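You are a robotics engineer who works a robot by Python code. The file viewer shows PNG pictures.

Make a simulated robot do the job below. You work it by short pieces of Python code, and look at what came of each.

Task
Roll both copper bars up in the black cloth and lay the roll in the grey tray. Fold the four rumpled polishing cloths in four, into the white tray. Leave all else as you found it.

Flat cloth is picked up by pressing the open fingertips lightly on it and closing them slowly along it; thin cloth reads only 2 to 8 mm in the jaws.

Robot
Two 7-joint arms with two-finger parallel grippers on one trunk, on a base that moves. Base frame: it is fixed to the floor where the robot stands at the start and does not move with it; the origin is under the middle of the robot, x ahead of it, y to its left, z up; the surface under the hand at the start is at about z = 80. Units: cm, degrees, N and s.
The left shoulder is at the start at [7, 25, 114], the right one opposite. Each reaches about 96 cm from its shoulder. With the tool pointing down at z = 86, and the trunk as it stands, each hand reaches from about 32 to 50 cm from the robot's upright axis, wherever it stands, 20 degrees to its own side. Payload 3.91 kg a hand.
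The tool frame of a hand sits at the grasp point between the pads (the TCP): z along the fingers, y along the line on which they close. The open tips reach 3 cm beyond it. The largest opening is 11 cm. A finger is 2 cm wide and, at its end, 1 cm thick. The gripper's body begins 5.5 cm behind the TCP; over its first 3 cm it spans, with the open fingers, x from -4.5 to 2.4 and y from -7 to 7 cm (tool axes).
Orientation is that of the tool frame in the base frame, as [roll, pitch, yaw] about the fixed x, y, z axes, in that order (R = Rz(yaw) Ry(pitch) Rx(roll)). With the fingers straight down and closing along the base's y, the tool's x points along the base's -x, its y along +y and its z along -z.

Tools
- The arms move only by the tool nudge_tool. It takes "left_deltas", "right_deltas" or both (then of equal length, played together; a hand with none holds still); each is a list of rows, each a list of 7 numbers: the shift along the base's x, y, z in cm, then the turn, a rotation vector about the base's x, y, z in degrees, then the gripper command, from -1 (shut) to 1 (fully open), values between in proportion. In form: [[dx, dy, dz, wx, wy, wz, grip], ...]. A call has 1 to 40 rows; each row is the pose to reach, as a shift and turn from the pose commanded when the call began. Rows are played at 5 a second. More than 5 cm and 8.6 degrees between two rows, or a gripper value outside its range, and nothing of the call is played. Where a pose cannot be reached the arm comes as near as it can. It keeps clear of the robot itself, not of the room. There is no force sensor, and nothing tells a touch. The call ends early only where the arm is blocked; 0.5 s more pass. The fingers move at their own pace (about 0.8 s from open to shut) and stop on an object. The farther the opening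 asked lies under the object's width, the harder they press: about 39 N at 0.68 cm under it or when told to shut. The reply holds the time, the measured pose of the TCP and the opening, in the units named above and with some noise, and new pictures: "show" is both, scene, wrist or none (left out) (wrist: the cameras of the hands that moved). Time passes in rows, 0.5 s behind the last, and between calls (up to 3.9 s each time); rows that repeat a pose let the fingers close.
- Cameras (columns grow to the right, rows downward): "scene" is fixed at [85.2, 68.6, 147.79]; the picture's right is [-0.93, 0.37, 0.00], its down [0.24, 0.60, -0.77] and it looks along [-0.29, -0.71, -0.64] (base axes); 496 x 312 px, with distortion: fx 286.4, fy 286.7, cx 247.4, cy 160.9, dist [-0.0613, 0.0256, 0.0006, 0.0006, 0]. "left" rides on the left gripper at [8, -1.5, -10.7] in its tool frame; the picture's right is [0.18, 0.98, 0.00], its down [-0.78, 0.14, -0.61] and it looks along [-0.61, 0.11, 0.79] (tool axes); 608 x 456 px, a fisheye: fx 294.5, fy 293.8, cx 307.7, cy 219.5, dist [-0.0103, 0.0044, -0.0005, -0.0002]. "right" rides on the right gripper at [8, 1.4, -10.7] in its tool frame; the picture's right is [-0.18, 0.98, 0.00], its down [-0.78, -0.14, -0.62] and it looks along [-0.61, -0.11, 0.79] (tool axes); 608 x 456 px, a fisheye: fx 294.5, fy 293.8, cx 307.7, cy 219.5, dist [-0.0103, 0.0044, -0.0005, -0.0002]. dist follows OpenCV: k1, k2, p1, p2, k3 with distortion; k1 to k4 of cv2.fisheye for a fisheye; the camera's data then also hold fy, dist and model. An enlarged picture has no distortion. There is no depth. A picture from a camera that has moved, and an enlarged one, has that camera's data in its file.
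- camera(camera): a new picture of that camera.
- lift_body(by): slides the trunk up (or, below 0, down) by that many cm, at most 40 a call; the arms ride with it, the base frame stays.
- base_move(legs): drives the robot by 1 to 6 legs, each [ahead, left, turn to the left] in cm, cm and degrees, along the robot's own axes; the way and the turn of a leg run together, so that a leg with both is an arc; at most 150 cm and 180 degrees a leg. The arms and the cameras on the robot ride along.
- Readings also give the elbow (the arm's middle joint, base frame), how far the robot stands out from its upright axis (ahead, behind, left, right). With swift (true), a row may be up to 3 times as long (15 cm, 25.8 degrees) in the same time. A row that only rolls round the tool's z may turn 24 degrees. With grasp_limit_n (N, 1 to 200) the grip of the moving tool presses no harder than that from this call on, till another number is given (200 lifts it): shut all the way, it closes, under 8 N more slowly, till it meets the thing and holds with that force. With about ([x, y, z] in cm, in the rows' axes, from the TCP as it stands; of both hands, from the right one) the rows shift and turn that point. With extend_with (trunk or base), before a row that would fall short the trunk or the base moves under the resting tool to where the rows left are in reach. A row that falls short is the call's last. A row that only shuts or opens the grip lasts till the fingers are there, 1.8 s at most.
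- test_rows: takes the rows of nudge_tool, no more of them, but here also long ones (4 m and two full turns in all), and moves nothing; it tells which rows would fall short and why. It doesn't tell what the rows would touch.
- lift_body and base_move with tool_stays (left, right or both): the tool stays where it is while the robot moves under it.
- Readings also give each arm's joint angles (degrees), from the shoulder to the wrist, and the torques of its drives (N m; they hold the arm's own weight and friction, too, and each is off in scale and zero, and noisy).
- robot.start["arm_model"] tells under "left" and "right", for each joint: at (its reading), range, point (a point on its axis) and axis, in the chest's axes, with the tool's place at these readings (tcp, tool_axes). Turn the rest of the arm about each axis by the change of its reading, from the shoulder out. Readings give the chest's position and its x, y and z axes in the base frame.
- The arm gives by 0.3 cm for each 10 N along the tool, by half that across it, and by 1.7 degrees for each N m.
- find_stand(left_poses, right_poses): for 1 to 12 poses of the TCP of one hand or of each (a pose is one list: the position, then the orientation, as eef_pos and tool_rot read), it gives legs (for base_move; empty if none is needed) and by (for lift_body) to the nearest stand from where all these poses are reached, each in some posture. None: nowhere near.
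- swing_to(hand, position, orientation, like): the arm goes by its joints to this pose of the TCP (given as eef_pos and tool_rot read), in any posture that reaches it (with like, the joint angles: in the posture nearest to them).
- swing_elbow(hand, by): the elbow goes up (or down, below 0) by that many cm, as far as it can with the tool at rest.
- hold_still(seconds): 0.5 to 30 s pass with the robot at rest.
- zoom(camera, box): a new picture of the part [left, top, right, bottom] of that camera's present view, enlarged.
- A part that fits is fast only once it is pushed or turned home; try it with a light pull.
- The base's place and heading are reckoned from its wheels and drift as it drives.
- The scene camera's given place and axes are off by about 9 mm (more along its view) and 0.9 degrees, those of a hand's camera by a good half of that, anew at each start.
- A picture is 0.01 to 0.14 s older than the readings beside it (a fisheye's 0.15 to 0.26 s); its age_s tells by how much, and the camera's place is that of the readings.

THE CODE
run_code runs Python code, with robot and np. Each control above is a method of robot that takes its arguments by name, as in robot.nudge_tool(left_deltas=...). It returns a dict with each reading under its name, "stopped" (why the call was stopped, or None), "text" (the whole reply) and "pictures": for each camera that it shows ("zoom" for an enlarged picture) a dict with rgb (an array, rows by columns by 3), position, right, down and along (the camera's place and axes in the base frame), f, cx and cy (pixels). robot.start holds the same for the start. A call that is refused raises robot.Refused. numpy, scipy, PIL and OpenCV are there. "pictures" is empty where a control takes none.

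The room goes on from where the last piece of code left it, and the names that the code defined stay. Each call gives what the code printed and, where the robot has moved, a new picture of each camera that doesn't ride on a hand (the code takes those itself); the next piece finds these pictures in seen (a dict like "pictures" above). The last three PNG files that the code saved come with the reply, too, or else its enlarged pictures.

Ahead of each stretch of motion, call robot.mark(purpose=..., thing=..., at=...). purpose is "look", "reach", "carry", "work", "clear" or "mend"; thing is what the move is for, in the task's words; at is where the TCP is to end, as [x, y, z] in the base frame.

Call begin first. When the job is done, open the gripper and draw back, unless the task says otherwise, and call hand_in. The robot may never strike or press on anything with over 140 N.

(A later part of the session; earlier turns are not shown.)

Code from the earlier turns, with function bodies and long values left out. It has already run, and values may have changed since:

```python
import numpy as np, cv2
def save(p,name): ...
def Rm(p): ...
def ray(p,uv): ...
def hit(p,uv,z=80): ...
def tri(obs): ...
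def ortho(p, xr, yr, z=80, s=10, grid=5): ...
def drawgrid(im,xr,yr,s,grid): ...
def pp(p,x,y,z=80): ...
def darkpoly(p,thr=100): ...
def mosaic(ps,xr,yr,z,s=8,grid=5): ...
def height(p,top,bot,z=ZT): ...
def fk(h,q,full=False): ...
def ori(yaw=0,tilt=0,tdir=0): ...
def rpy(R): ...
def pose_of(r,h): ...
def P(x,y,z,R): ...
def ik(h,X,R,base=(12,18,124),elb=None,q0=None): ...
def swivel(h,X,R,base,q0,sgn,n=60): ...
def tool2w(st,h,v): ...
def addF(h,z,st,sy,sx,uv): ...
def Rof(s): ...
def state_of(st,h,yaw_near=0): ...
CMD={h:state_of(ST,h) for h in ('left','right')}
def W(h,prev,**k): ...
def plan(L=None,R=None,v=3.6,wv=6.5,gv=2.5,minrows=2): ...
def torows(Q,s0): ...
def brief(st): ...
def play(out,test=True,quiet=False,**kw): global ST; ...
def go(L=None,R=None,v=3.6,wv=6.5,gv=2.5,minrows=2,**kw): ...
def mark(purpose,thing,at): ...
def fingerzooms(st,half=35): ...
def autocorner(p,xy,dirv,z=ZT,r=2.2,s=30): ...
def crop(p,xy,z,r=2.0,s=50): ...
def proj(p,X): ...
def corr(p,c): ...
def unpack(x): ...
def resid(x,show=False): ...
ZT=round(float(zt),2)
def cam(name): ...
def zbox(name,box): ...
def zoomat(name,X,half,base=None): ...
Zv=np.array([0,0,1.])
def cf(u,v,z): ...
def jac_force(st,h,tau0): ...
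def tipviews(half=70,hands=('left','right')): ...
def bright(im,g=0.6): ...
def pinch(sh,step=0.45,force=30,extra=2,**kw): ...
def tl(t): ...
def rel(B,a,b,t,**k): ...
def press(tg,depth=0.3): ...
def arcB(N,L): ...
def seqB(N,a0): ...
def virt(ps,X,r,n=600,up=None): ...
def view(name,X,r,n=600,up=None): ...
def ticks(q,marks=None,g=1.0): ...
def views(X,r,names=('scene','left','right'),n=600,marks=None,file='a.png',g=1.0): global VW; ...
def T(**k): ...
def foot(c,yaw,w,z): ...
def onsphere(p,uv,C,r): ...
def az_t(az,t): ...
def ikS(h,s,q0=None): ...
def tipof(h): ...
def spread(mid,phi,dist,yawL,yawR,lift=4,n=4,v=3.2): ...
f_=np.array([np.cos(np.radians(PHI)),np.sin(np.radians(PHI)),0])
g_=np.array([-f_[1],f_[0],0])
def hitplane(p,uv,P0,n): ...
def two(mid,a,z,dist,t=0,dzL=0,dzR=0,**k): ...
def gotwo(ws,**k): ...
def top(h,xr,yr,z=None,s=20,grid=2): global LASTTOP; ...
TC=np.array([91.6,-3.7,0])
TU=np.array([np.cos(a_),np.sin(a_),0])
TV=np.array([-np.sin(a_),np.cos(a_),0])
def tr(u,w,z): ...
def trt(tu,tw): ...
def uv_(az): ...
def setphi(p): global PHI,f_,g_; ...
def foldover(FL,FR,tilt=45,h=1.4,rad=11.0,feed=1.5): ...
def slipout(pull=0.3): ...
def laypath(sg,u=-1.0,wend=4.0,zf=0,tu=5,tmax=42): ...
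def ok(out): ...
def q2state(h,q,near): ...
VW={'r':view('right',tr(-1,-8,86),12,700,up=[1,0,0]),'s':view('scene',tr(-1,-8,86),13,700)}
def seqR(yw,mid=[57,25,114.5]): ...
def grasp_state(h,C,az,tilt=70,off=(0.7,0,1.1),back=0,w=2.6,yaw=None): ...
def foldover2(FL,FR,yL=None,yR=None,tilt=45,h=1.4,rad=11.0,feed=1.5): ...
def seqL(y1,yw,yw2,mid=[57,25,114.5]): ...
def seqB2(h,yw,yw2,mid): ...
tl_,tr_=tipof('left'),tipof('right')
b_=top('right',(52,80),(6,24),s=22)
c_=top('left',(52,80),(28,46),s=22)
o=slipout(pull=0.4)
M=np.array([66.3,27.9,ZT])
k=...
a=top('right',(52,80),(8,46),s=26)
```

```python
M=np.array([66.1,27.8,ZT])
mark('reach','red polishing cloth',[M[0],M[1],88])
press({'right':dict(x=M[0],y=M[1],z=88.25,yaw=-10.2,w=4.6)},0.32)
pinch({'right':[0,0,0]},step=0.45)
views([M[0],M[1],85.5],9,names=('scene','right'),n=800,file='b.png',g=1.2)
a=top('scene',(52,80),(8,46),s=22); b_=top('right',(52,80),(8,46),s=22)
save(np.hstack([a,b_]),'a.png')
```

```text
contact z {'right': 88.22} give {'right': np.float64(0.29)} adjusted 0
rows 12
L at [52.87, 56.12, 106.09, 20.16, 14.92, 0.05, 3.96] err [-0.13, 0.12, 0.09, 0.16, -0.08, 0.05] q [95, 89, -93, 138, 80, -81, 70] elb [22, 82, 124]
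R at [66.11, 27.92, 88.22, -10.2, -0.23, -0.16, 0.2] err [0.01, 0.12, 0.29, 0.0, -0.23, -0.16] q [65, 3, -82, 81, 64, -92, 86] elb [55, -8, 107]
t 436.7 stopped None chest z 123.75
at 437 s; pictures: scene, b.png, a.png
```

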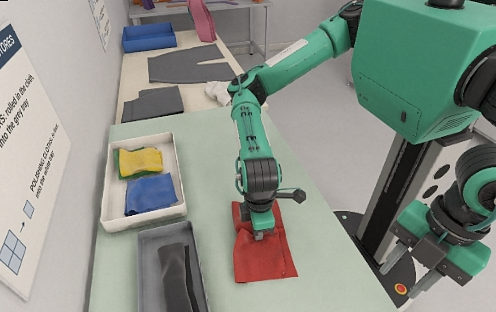

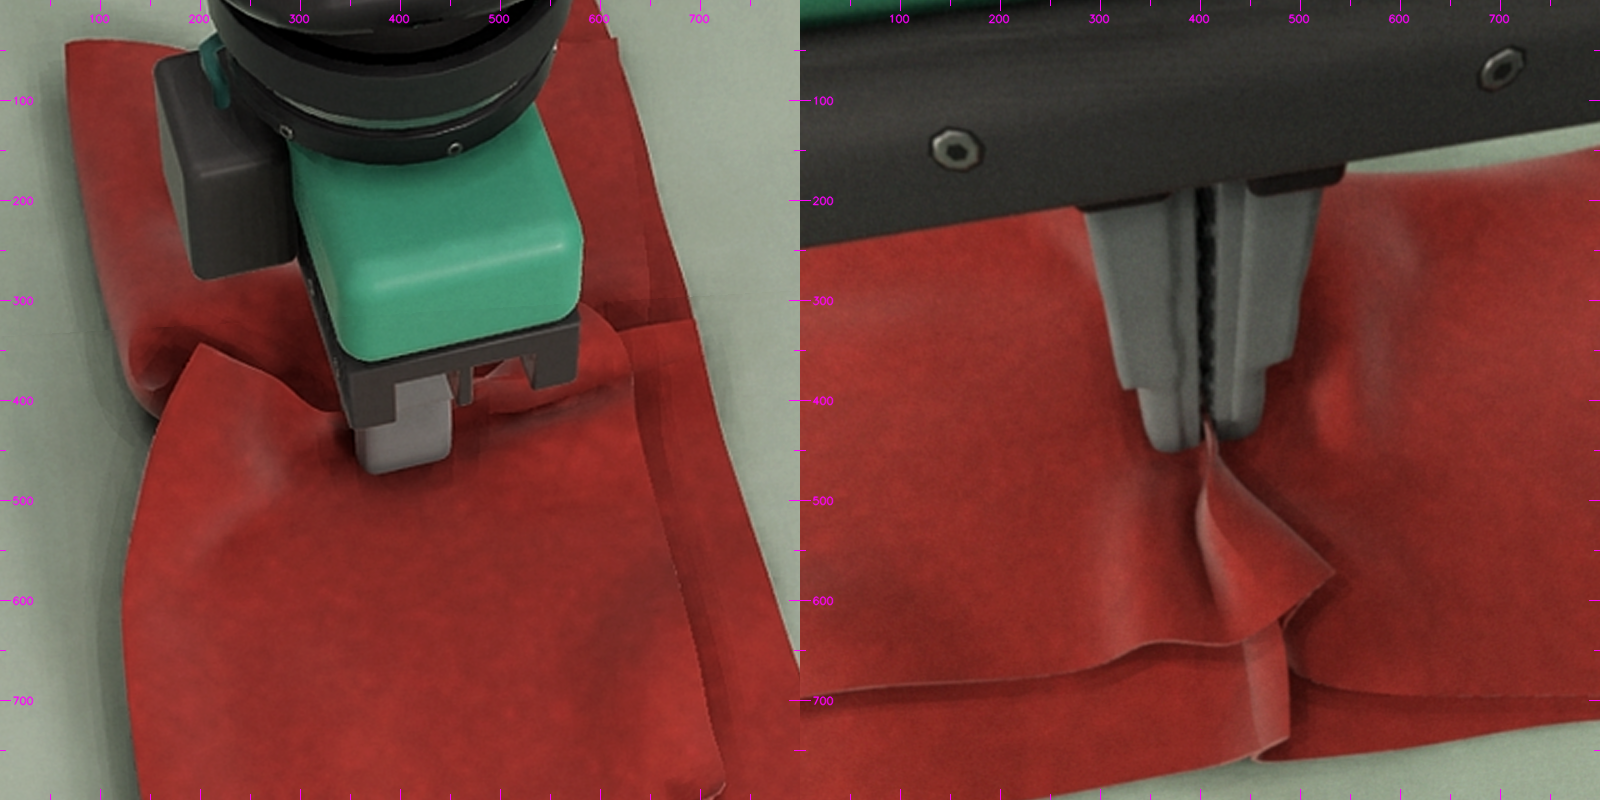

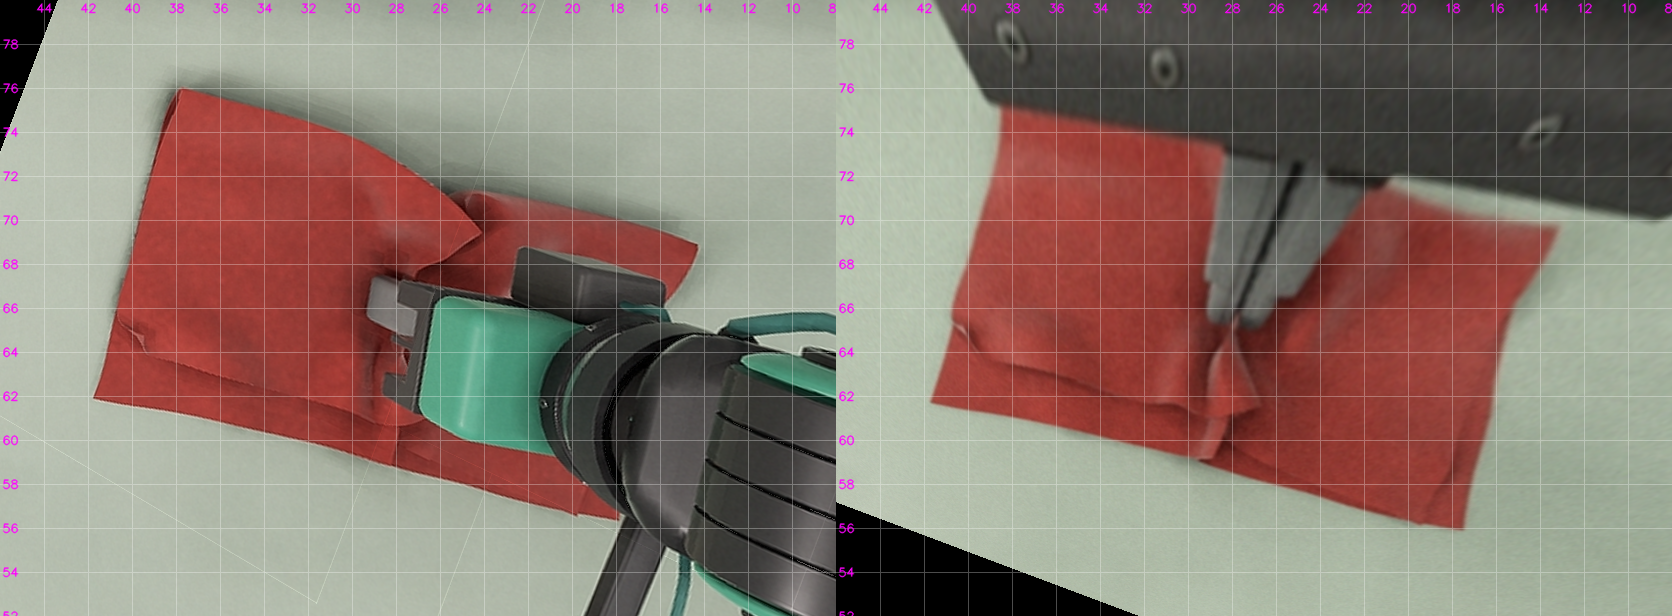

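```python
mark('work','red polishing cloth',[M[0],M[1],92.2])
go(R=[dict(z=92.2,v=1.0)],grasp_limit_n=39)
views([M[0]-1,M[1],87],9,names=('scene','right'),n=800,file='b.png',g=1.3)
save(ticks(view('left',[M[0]-2,M[1],87],12,n=700),g=1.3),'a.png')
```

```text
rows 6
L at [52.9, 56.14, 106.07, 20.16, 14.92, 0.05, 3.96] err [-0.1, 0.14, 0.07, 0.16, -0.08, 0.05] q [95, 89, -93, 138, 80, -81, 70] elb [22, 82, 124]
R at [66.1, 27.83, 92.16, -10.2, -0.35, -0.24, 0.2] err [0.0, 0.03, -0.04, 0.0, -0.35, -0.24] q [68, 3, -81, 84, 67, -95, 88] elb [56, -8, 109]
t 438.5 stopped None chest z 123.74
at 439 s; pictures: scene, b.png, a.png
```

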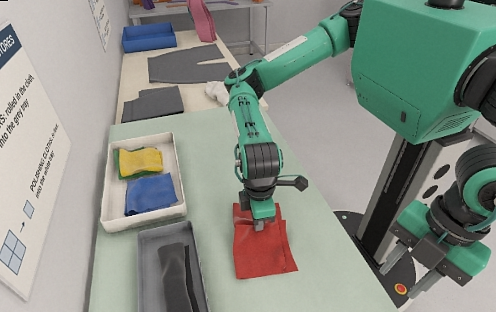

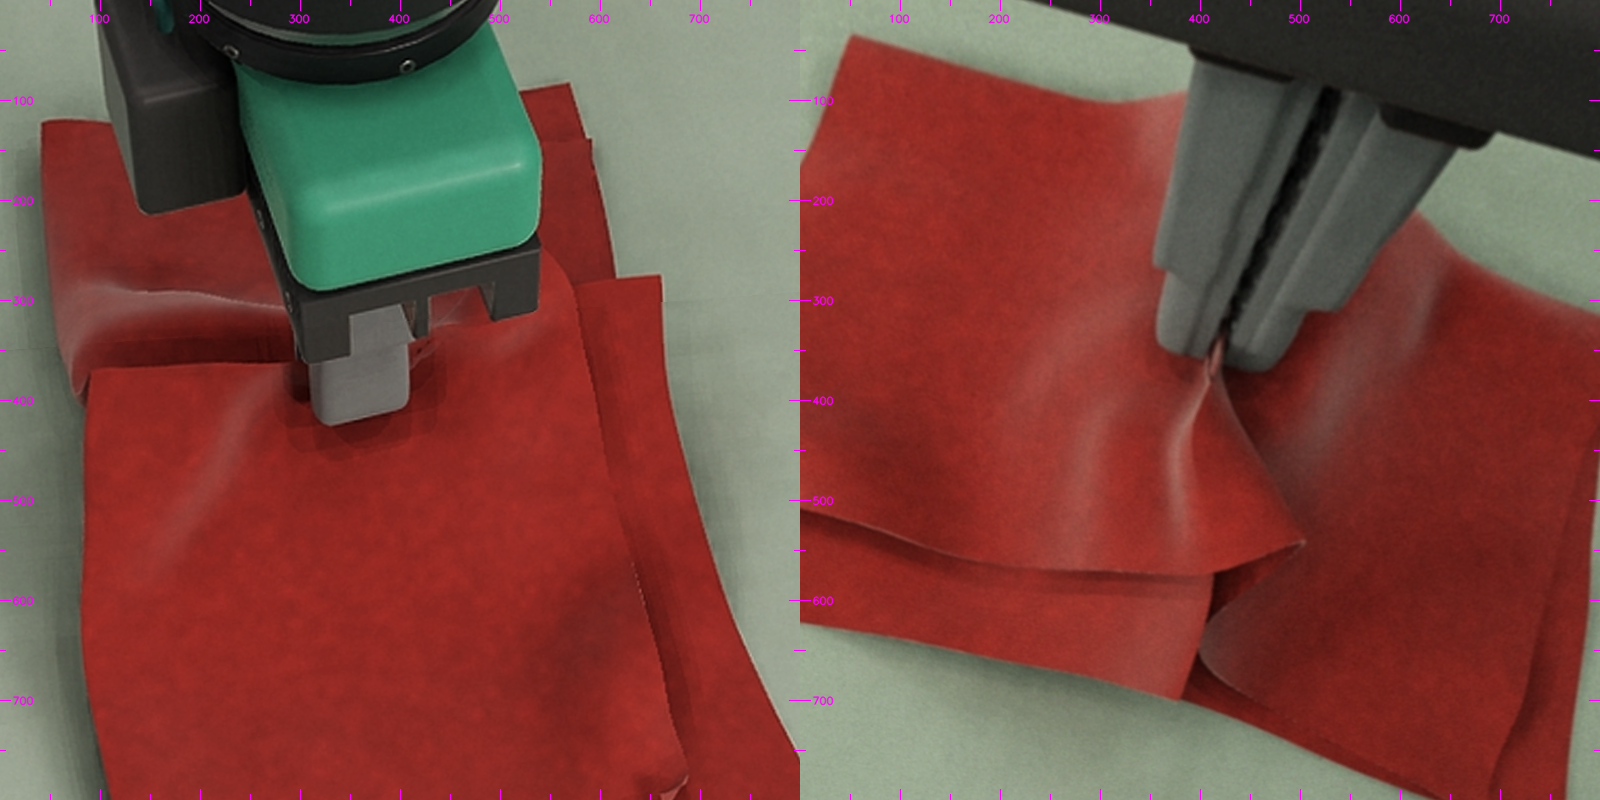

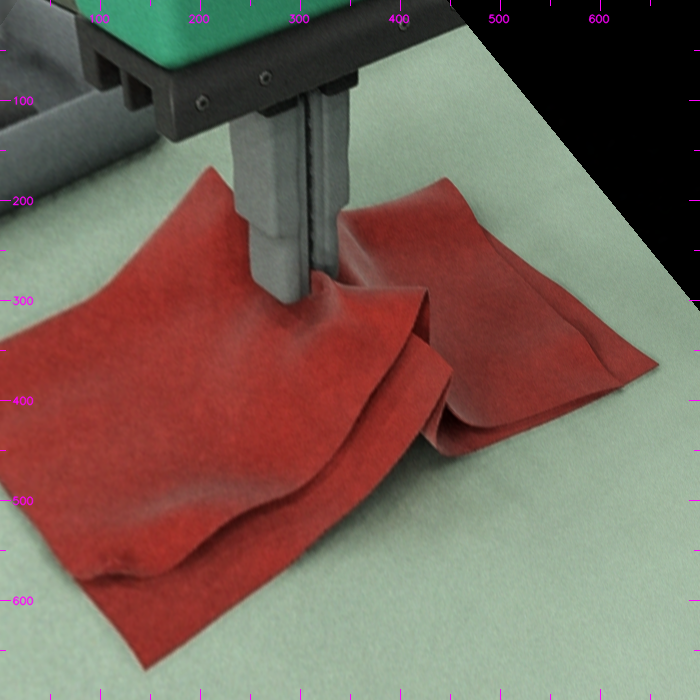

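```python
VW['l']=view('left',[M[0]-2,M[1],87],12,n=700)
T(s=(661,275),r=(384,699),l=(450,371)); T(r=(505,543),l=(428,290))
save(np.hstack([ticks(view('right',tipof('right'),2.5,n=700),g=1.5),ticks(view('left',tipof('right')-3*Zv*0.3,5,n=700),g=1.5)]),'a.png')
```

```text
[59.09 28.69 89.37] miss [0.11 0.29 0.22]
[61.52 26.67 90.19] miss [0.2 0.2]
at 439 s; pictures: a.png
```

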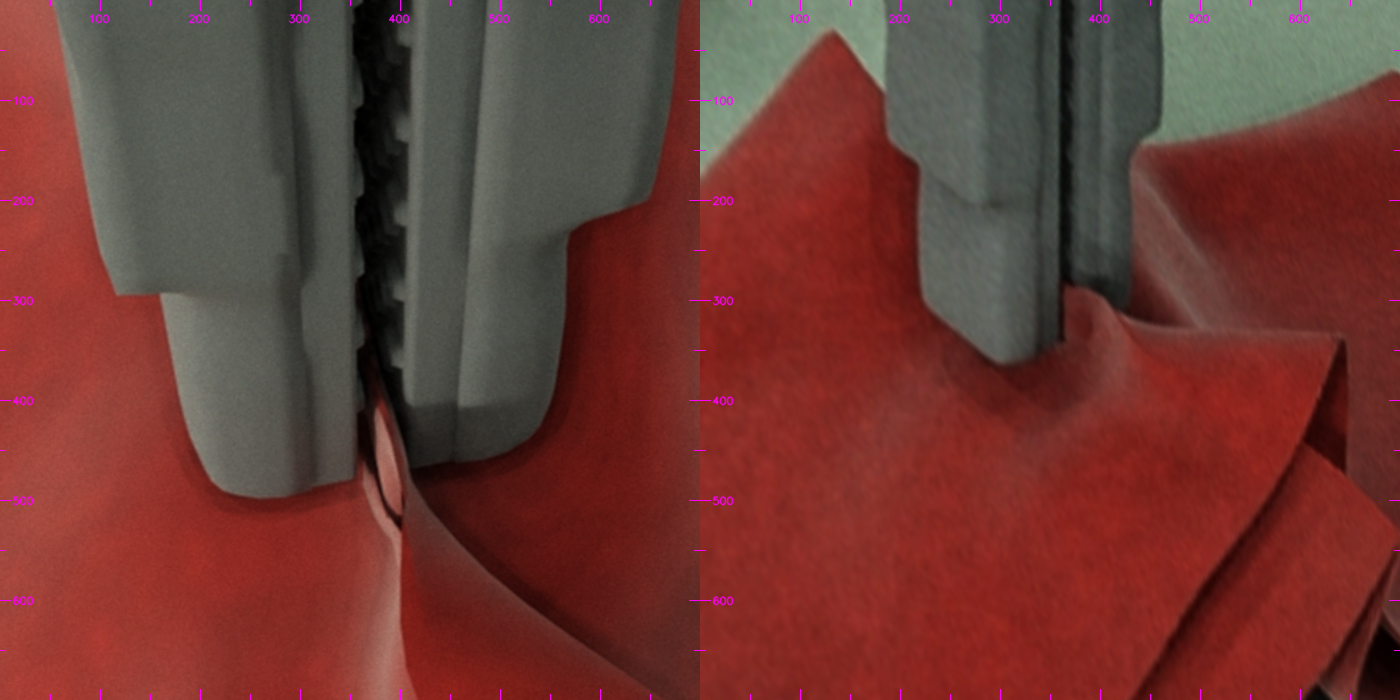

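```python
mark('work','red polishing cloth',[M[0],M[1],107.5])
go(R=[dict(z=100,v=2.2),dict(z=107.5,v=2.0)])
ST=robot.hold_still(seconds=0.6)
views([M[0],M[1],97.5],10,names=('scene','left','right'),n=640,file='b.png',g=1.3)
```

```text
rows 9
L at [52.89, 56.14, 106.04, 20.16, 14.92, 0.05, 3.96] err [-0.11, 0.14, 0.04, 0.16, -0.08, 0.05] q [95, 89, -94, 138, 80, -81, 70] elb [22, 82, 124]
R at [66.05, 27.82, 107.49, -10.1, -0.33, -0.14, 0.2] err [-0.05, 0.02, -0.01, 0.1, -0.33, -0.14] q [84, 4, -78, 87, 83, -101, 92] elb [59, -8, 120]
t 441.0 stopped None chest z 123.77
at 442 s; pictures: scene, b.png
```

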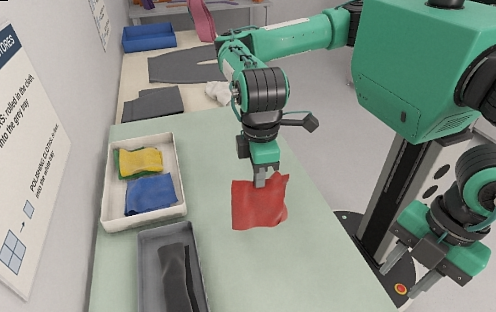

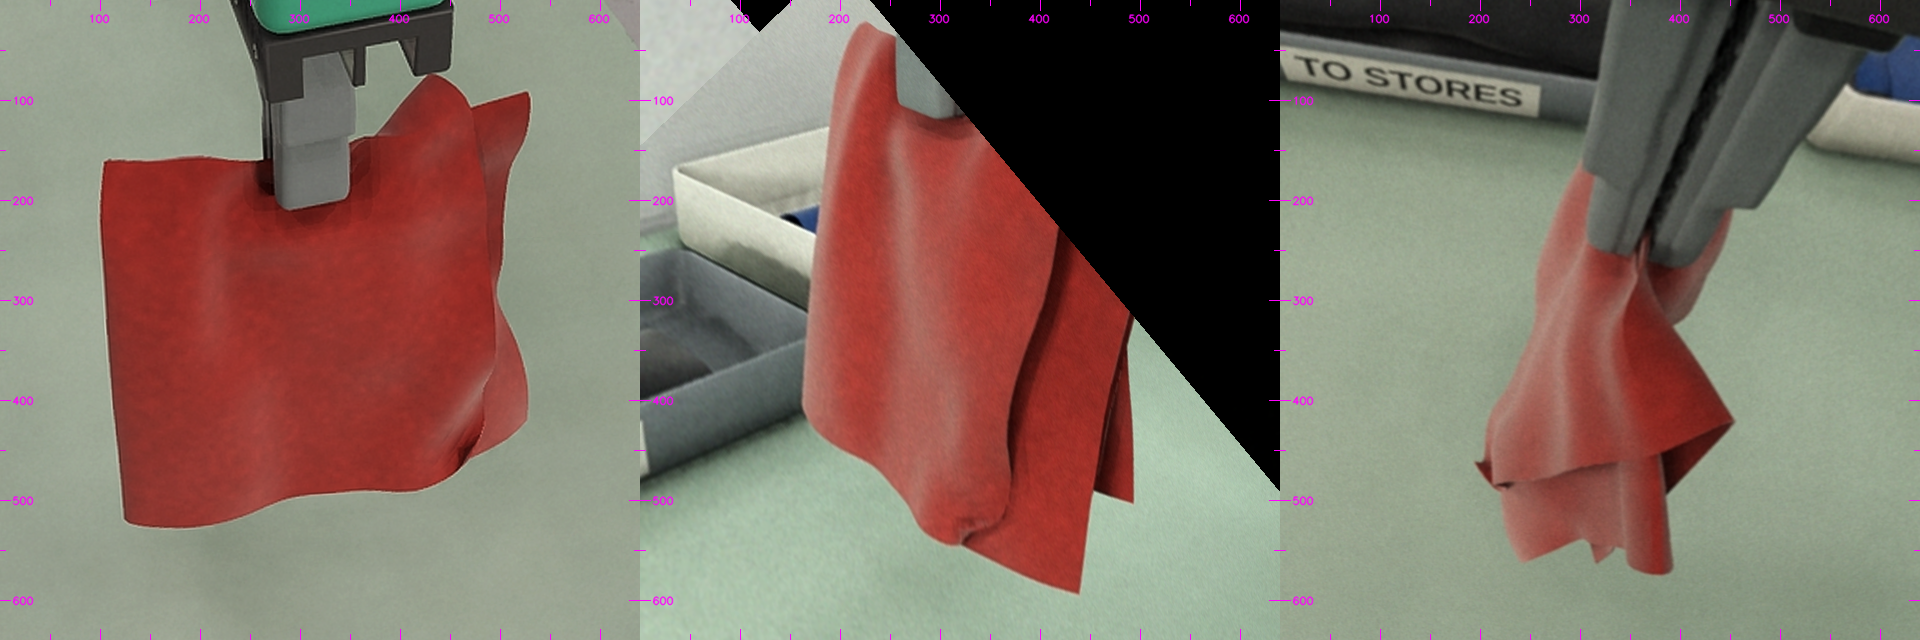

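```python
a=top('scene',(76,106),(-24,32),z=89.3,s=22); save(a,'a.png')
views([M[0]-3,M[1],92],9,names=('scene','left'),n=700,file='b.png',g=1.3)
```

```text
at 442 s; pictures: a.png, b.png
```

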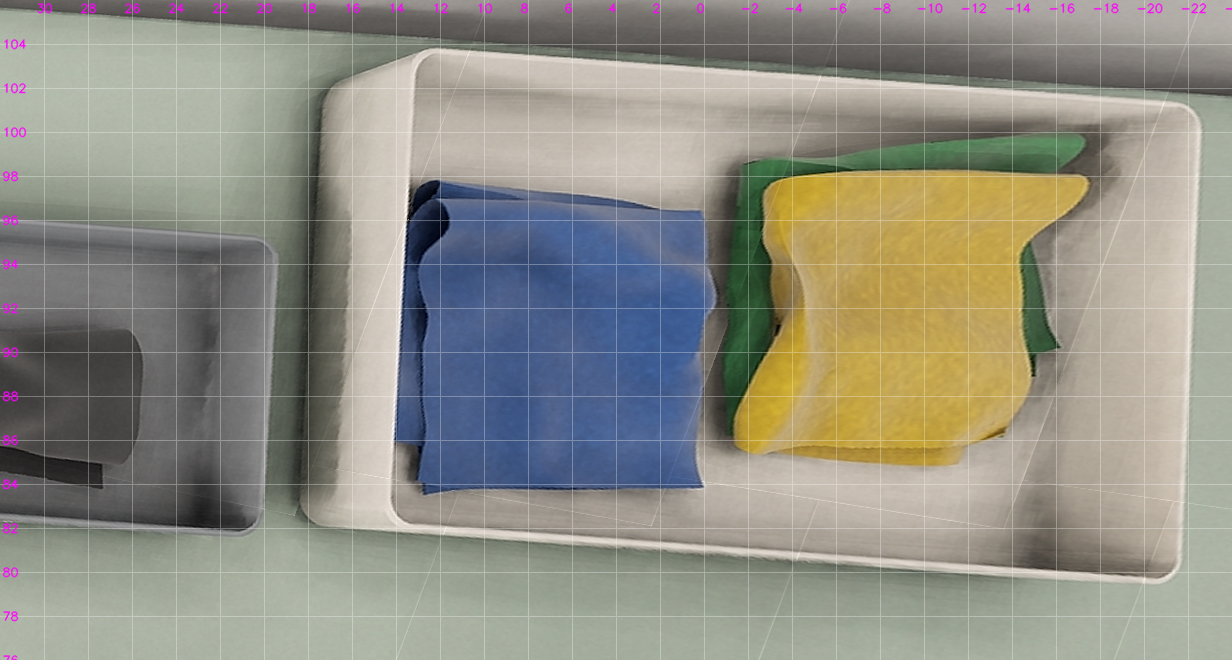

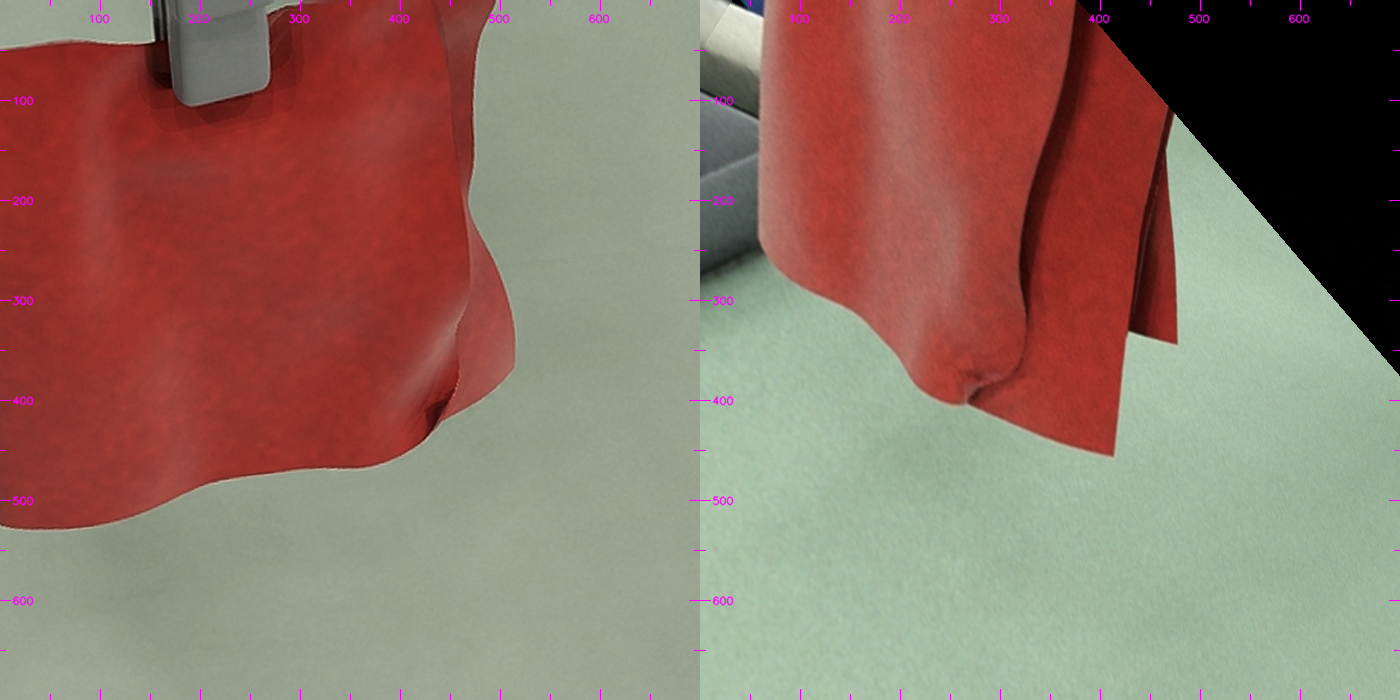

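```python
wp=[dict(tip=[76,22,104.8],yaw=-7,tx=2,v=2.8),dict(tip=tr(-3,21.2,104.2),yaw=-4,**trt(5,2),v=2.2),dict(tip=tr(-0.7,20.6,102.0),**trt(5,5),v=1.0)]
lp=[dict(tip=tr(-0.7,18.3,100.5),**trt(5,12),v=1.4),dict(tip=tr(-0.7,13.5,98.3),**trt(5,22),v=2),dict(tip=tr(-0.7,7.3,93.1),**trt(5,32),v=2),dict(tip=tr(-0.7,2.3,88.3),**trt(5,42),v=1.6)]
print(ok(plan(R=wp+lp)))
mark('carry','red polishing cloth',tr(-0.7,0.3,90.5))
go(R=wp)
views(tr(-0.7,20,93),11,names=('scene','right','left'),n=640,file='b.png',g=1.2)
```

```text
every row is in reach
rows 16
L at [52.89, 56.12, 106.08, 20.16, 14.92, 0.05, 3.96] err [-0.11, 0.12, 0.08, 0.16, -0.08, 0.05] q [95, 89, -94, 138, 80, -81, 70] elb [22, 82, 124]
R at [92.01, 16.59, 105.01, -3.97, 5.55, 4.71, 0.2] err [-0.05, -0.07, 0.03, 0.03, 0.21, 0.07] q [86, 0, -77, 37, 77, -87, 40] elb [59, -5, 122]
t 446.1 stopped None chest z 123.83
at 447 s; pictures: scene, b.png
```

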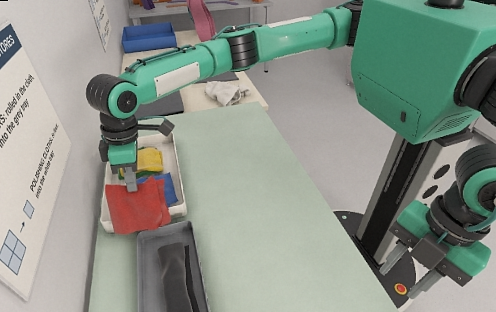

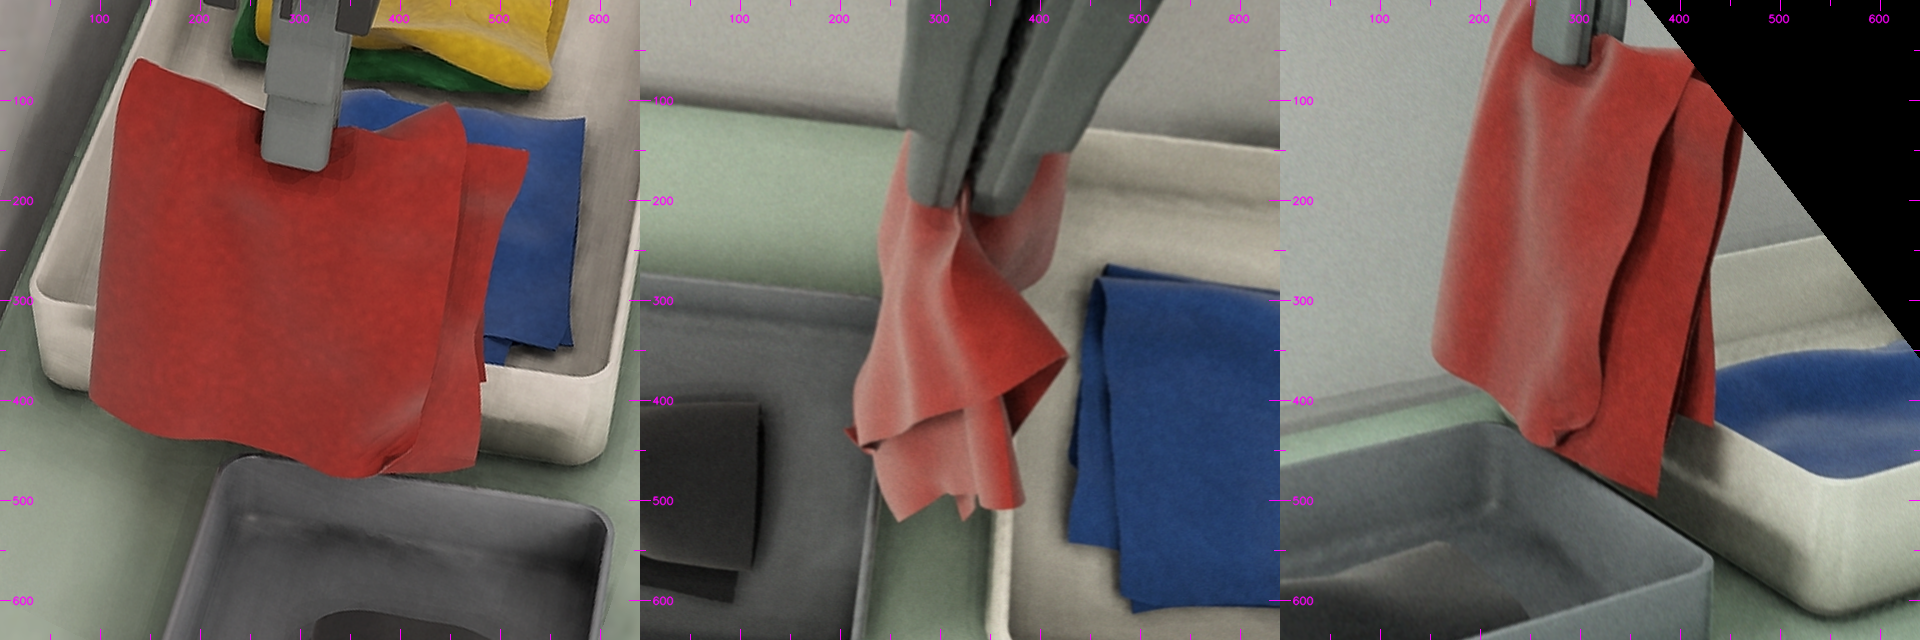

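```python
c1=T(s=(486,381),r=(325,520),l=(436,426)); c2=T(s=(476,466),r=(258,521),l=(378,496)); print((c1-TC)@TV,(c2-TC)@TV)
lp=[dict(tip=tr(-0.7,20.0,100.6),**trt(5,7),v=1.0),dict(tip=tr(-0.7,17.5,99.7),**trt(5,13),v=1.4)]+lp[1:]
go(R=lp)
views(tr(-0.7,9,87),12,names=('scene','right'),n=900,file='b.png',g=1.2)
```

```text
[86.2  16.11 90.87] miss [0.32 0.35 0.16]
[86.28 18.41 88.97] miss [0.29 0.32 0.17]
19.386993089722147 21.683032332616143
rows 17
L at [52.87, 56.12, 106.08, 20.16, 14.92, 0.05, 3.96] err [-0.13, 0.12, 0.08, 0.16, -0.08, 0.05] q [95, 89, -94, 138, 80, -81, 70] elb [22, 82, 124]
R at [90.6, -3.43, 90.52, -4.16, 7.98, 41.64, 0.2] err [-0.08, -0.09, 0.0, -0.16, 0.06, 0.09] q [63, 26, -58, 48, 100, -70, 10] elb [52, -24, 108]
t 450.8 stopped None chest z 123.78
at 451 s; pictures: scene, b.png
```

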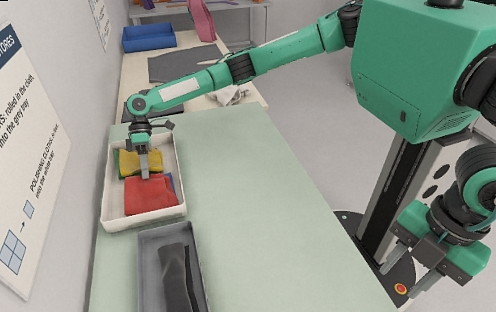

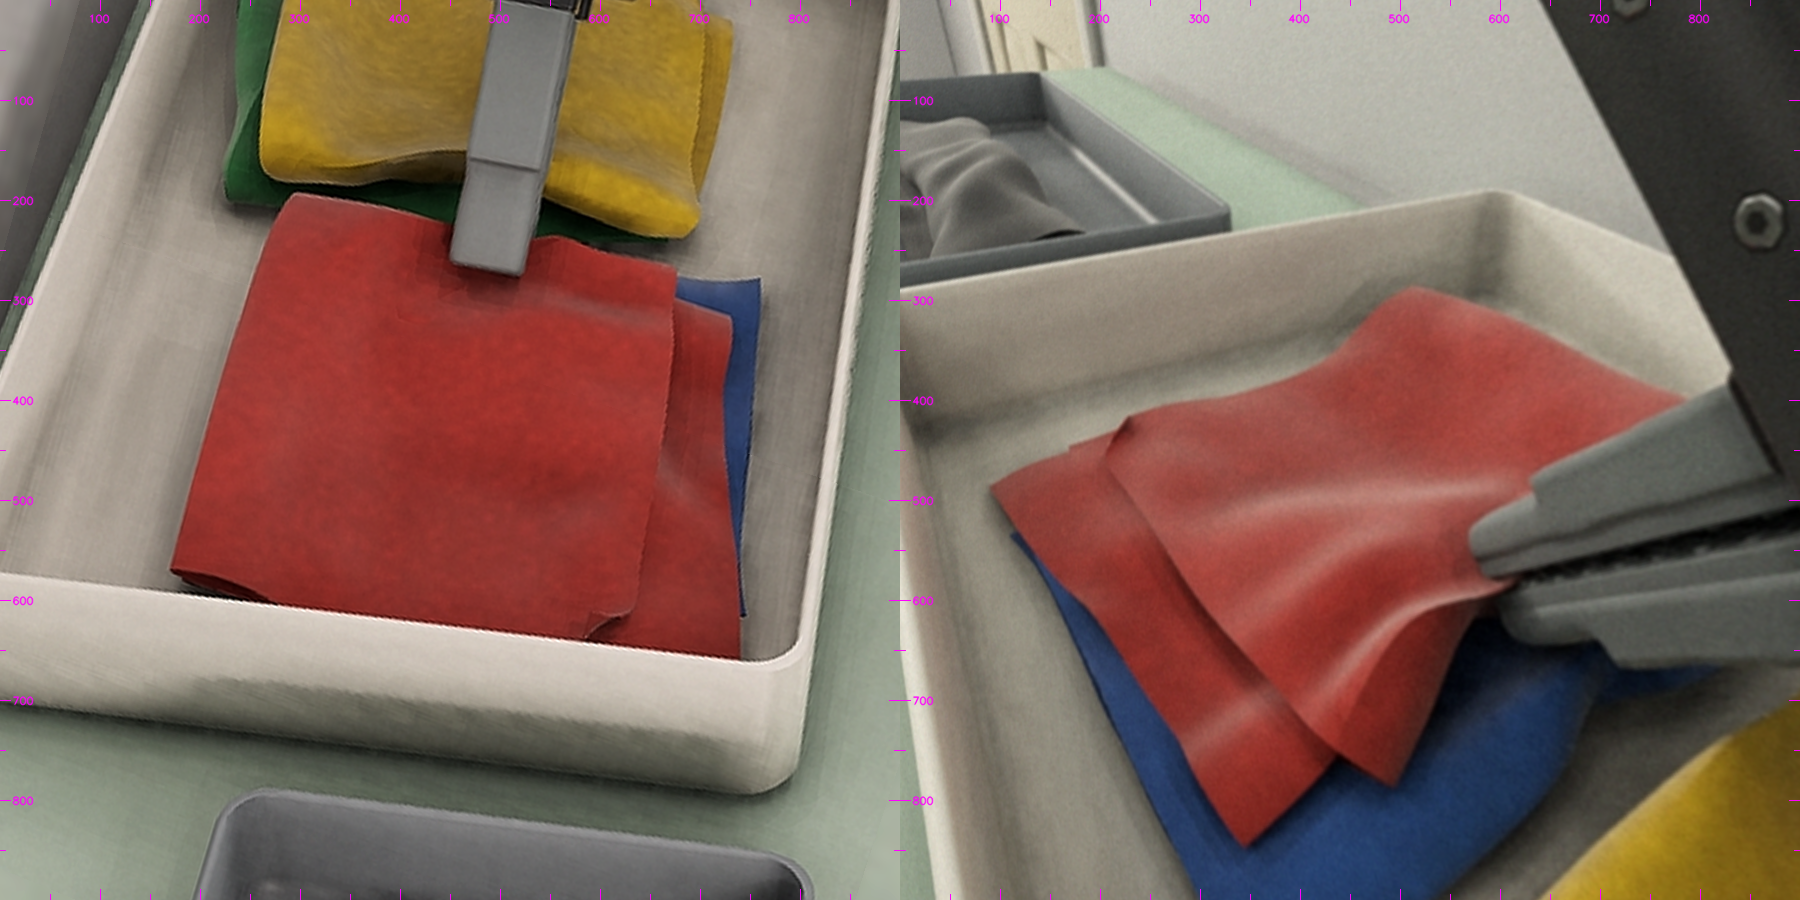

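```python
t=tipof('right')
mark('clear','red polishing cloth',[76,-5,108])
wp=[dict(tip=t-0.5*Zv-0.15*TV,w=1.5,n=3),dict(tip=t-2.5*TV+0.7*Zv,v=1.2),dict(tip=t-3.5*TV+5*Zv-1*TU,**trt(5,32),v=2),dict(p=[76,-5,108],tx=0,ty=0,w=6.5)]
print(ok(plan(R=wp)))
go(R=wp,wv=7.0)
save(ticks(view('scene',[91,-3,86.5],17,n=900),g=1.2),'a.png')
a=top('right',(78,104),(-24,18),z=86.6,s=26); save(a,'b.png')
```

```text
every row is in reach
rows 14
L at [52.87, 56.13, 106.08, 20.16, 14.92, 0.05, 3.96] err [-0.13, 0.13, 0.08, 0.16, -0.08, 0.05] q [95, 89, -94, 138, 80, -81, 70] elb [22, 82, 124]
R at [75.93, -5.08, 108.02, -3.9, 0.18, -0.31, 6.52] err [-0.07, -0.08, 0.02, 0.1, 0.18, -0.31] q [82, 40, -73, 91, 84, -102, 54] elb [51, -32, 120]
t 454.1 stopped None chest z 123.74
at 454 s; pictures: scene, a.png, b.png
```

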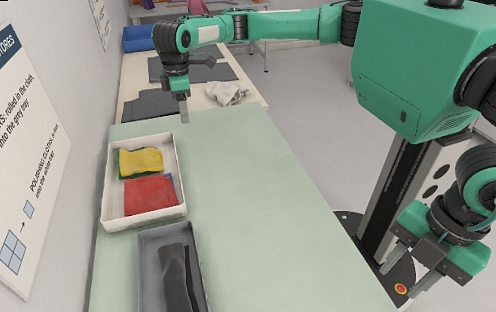

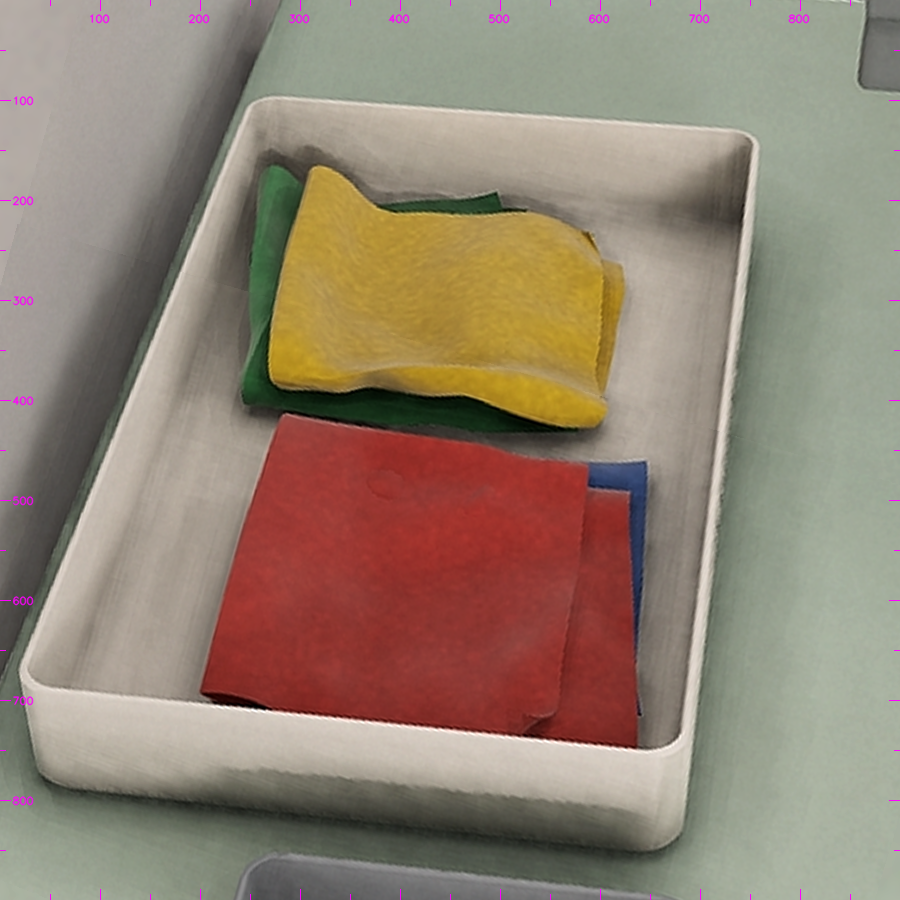

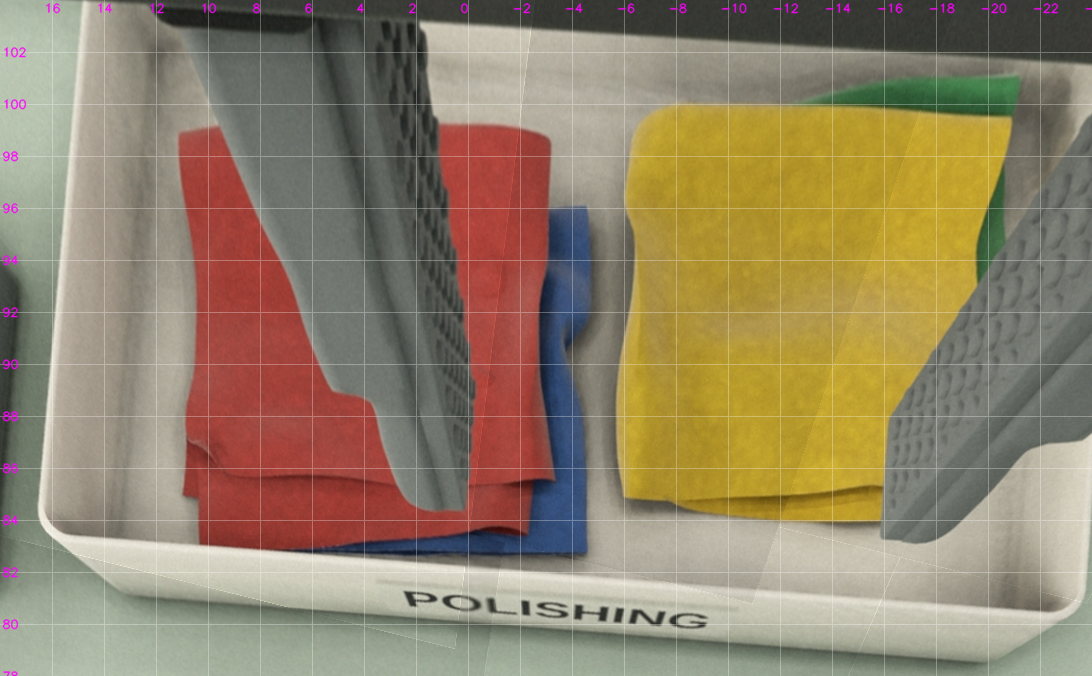

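```python
views([89.7,36,87],17,names=('scene','left','right'),n=640,file='a.png',g=1.5)
save(cv2.resize(cam('scene')['rgb'],None,fx=2.5,fy=2.5,interpolation=cv2.INTER_CUBIC),'b.png')
p0=robot.start['pictures'].get('scene')
if p0 is not None: save(cv2.resize(p0['rgb'],None,fx=2.5,fy=2.5,interpolation=cv2.INTER_CUBIC),'c.png')
```

```text
at 454 s; pictures: a.png, b.png, c.png
```

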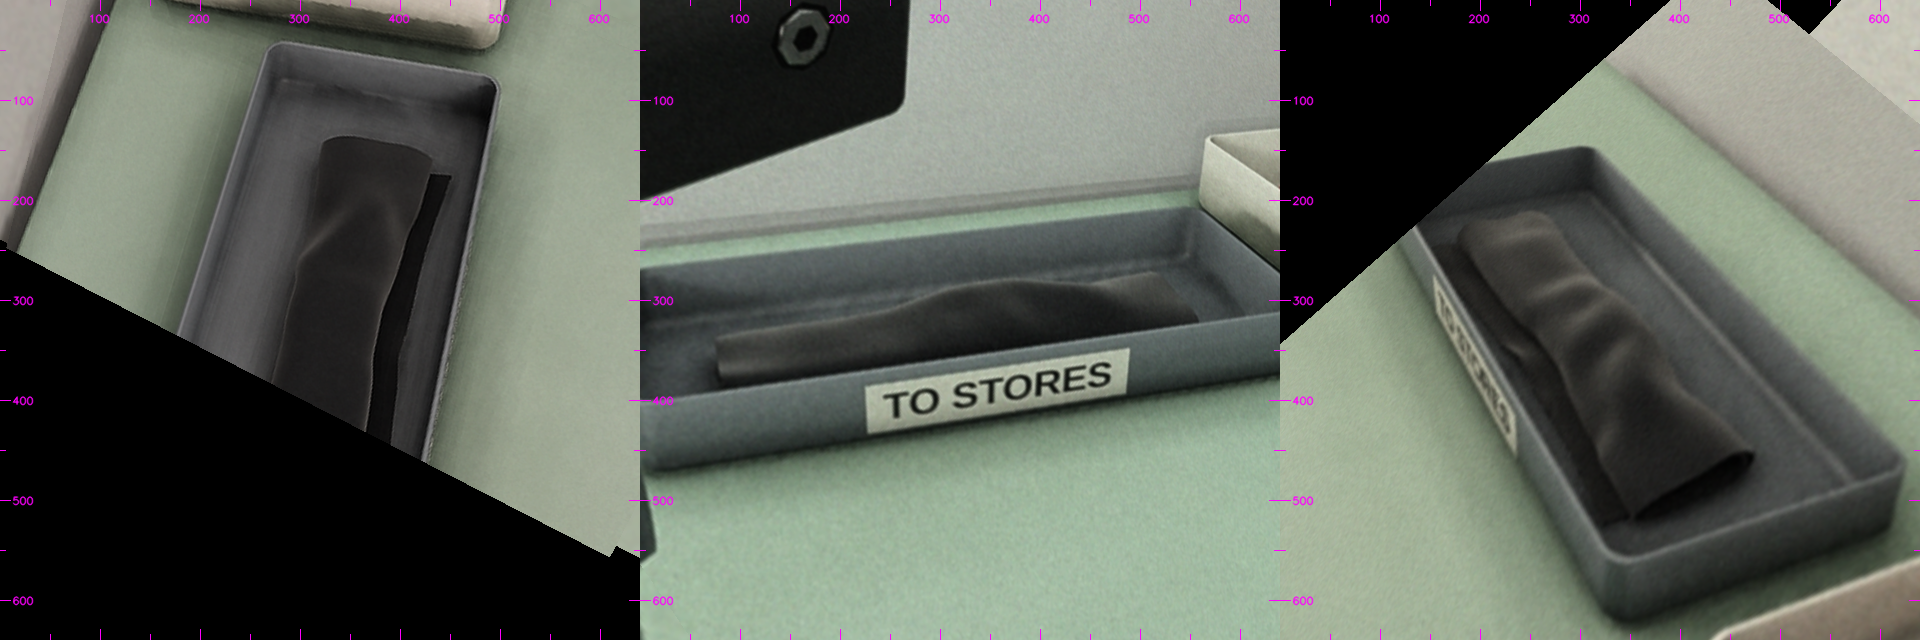

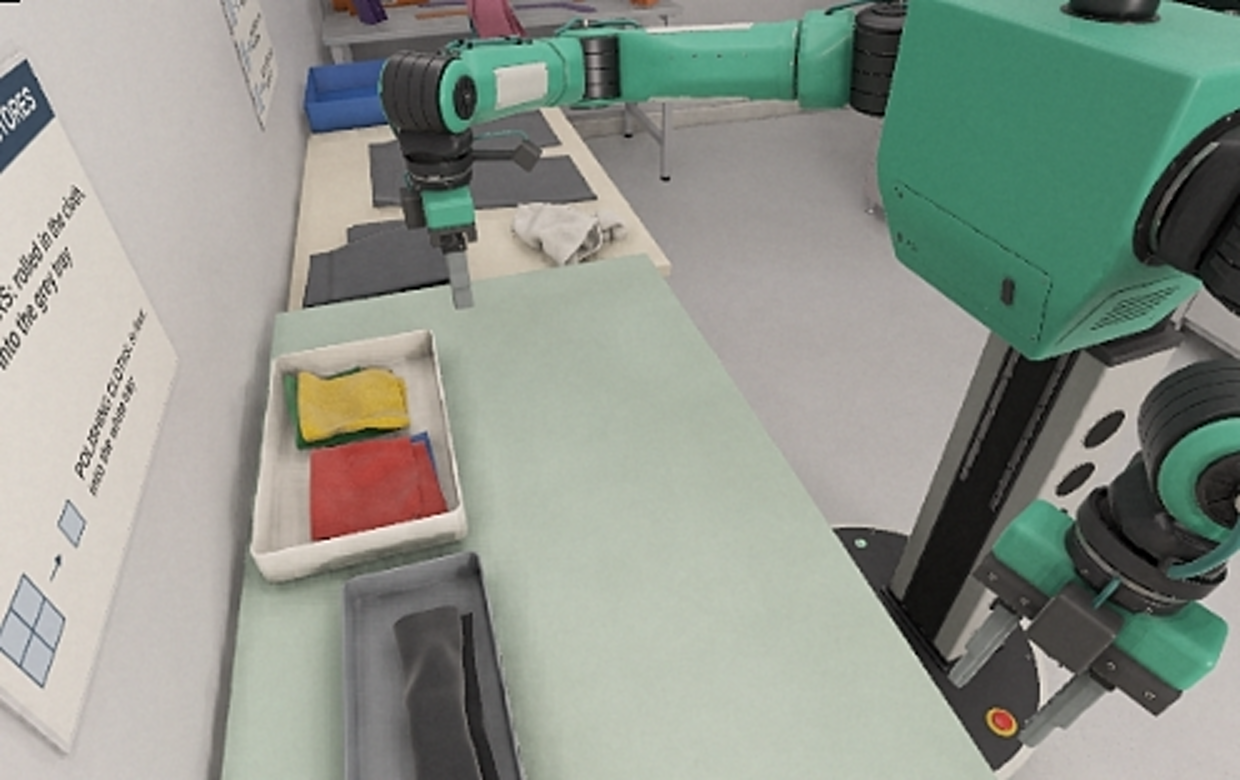

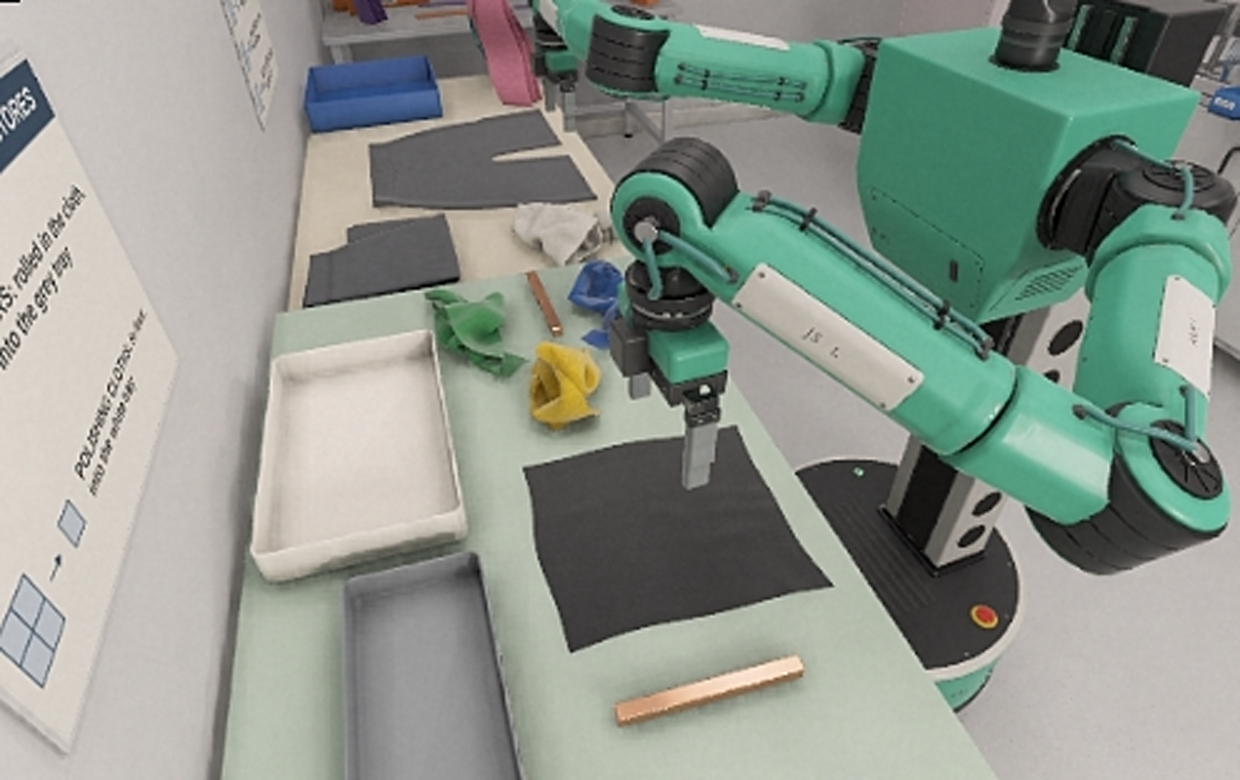

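Request:
hand_in()

```text
Handed in.
```

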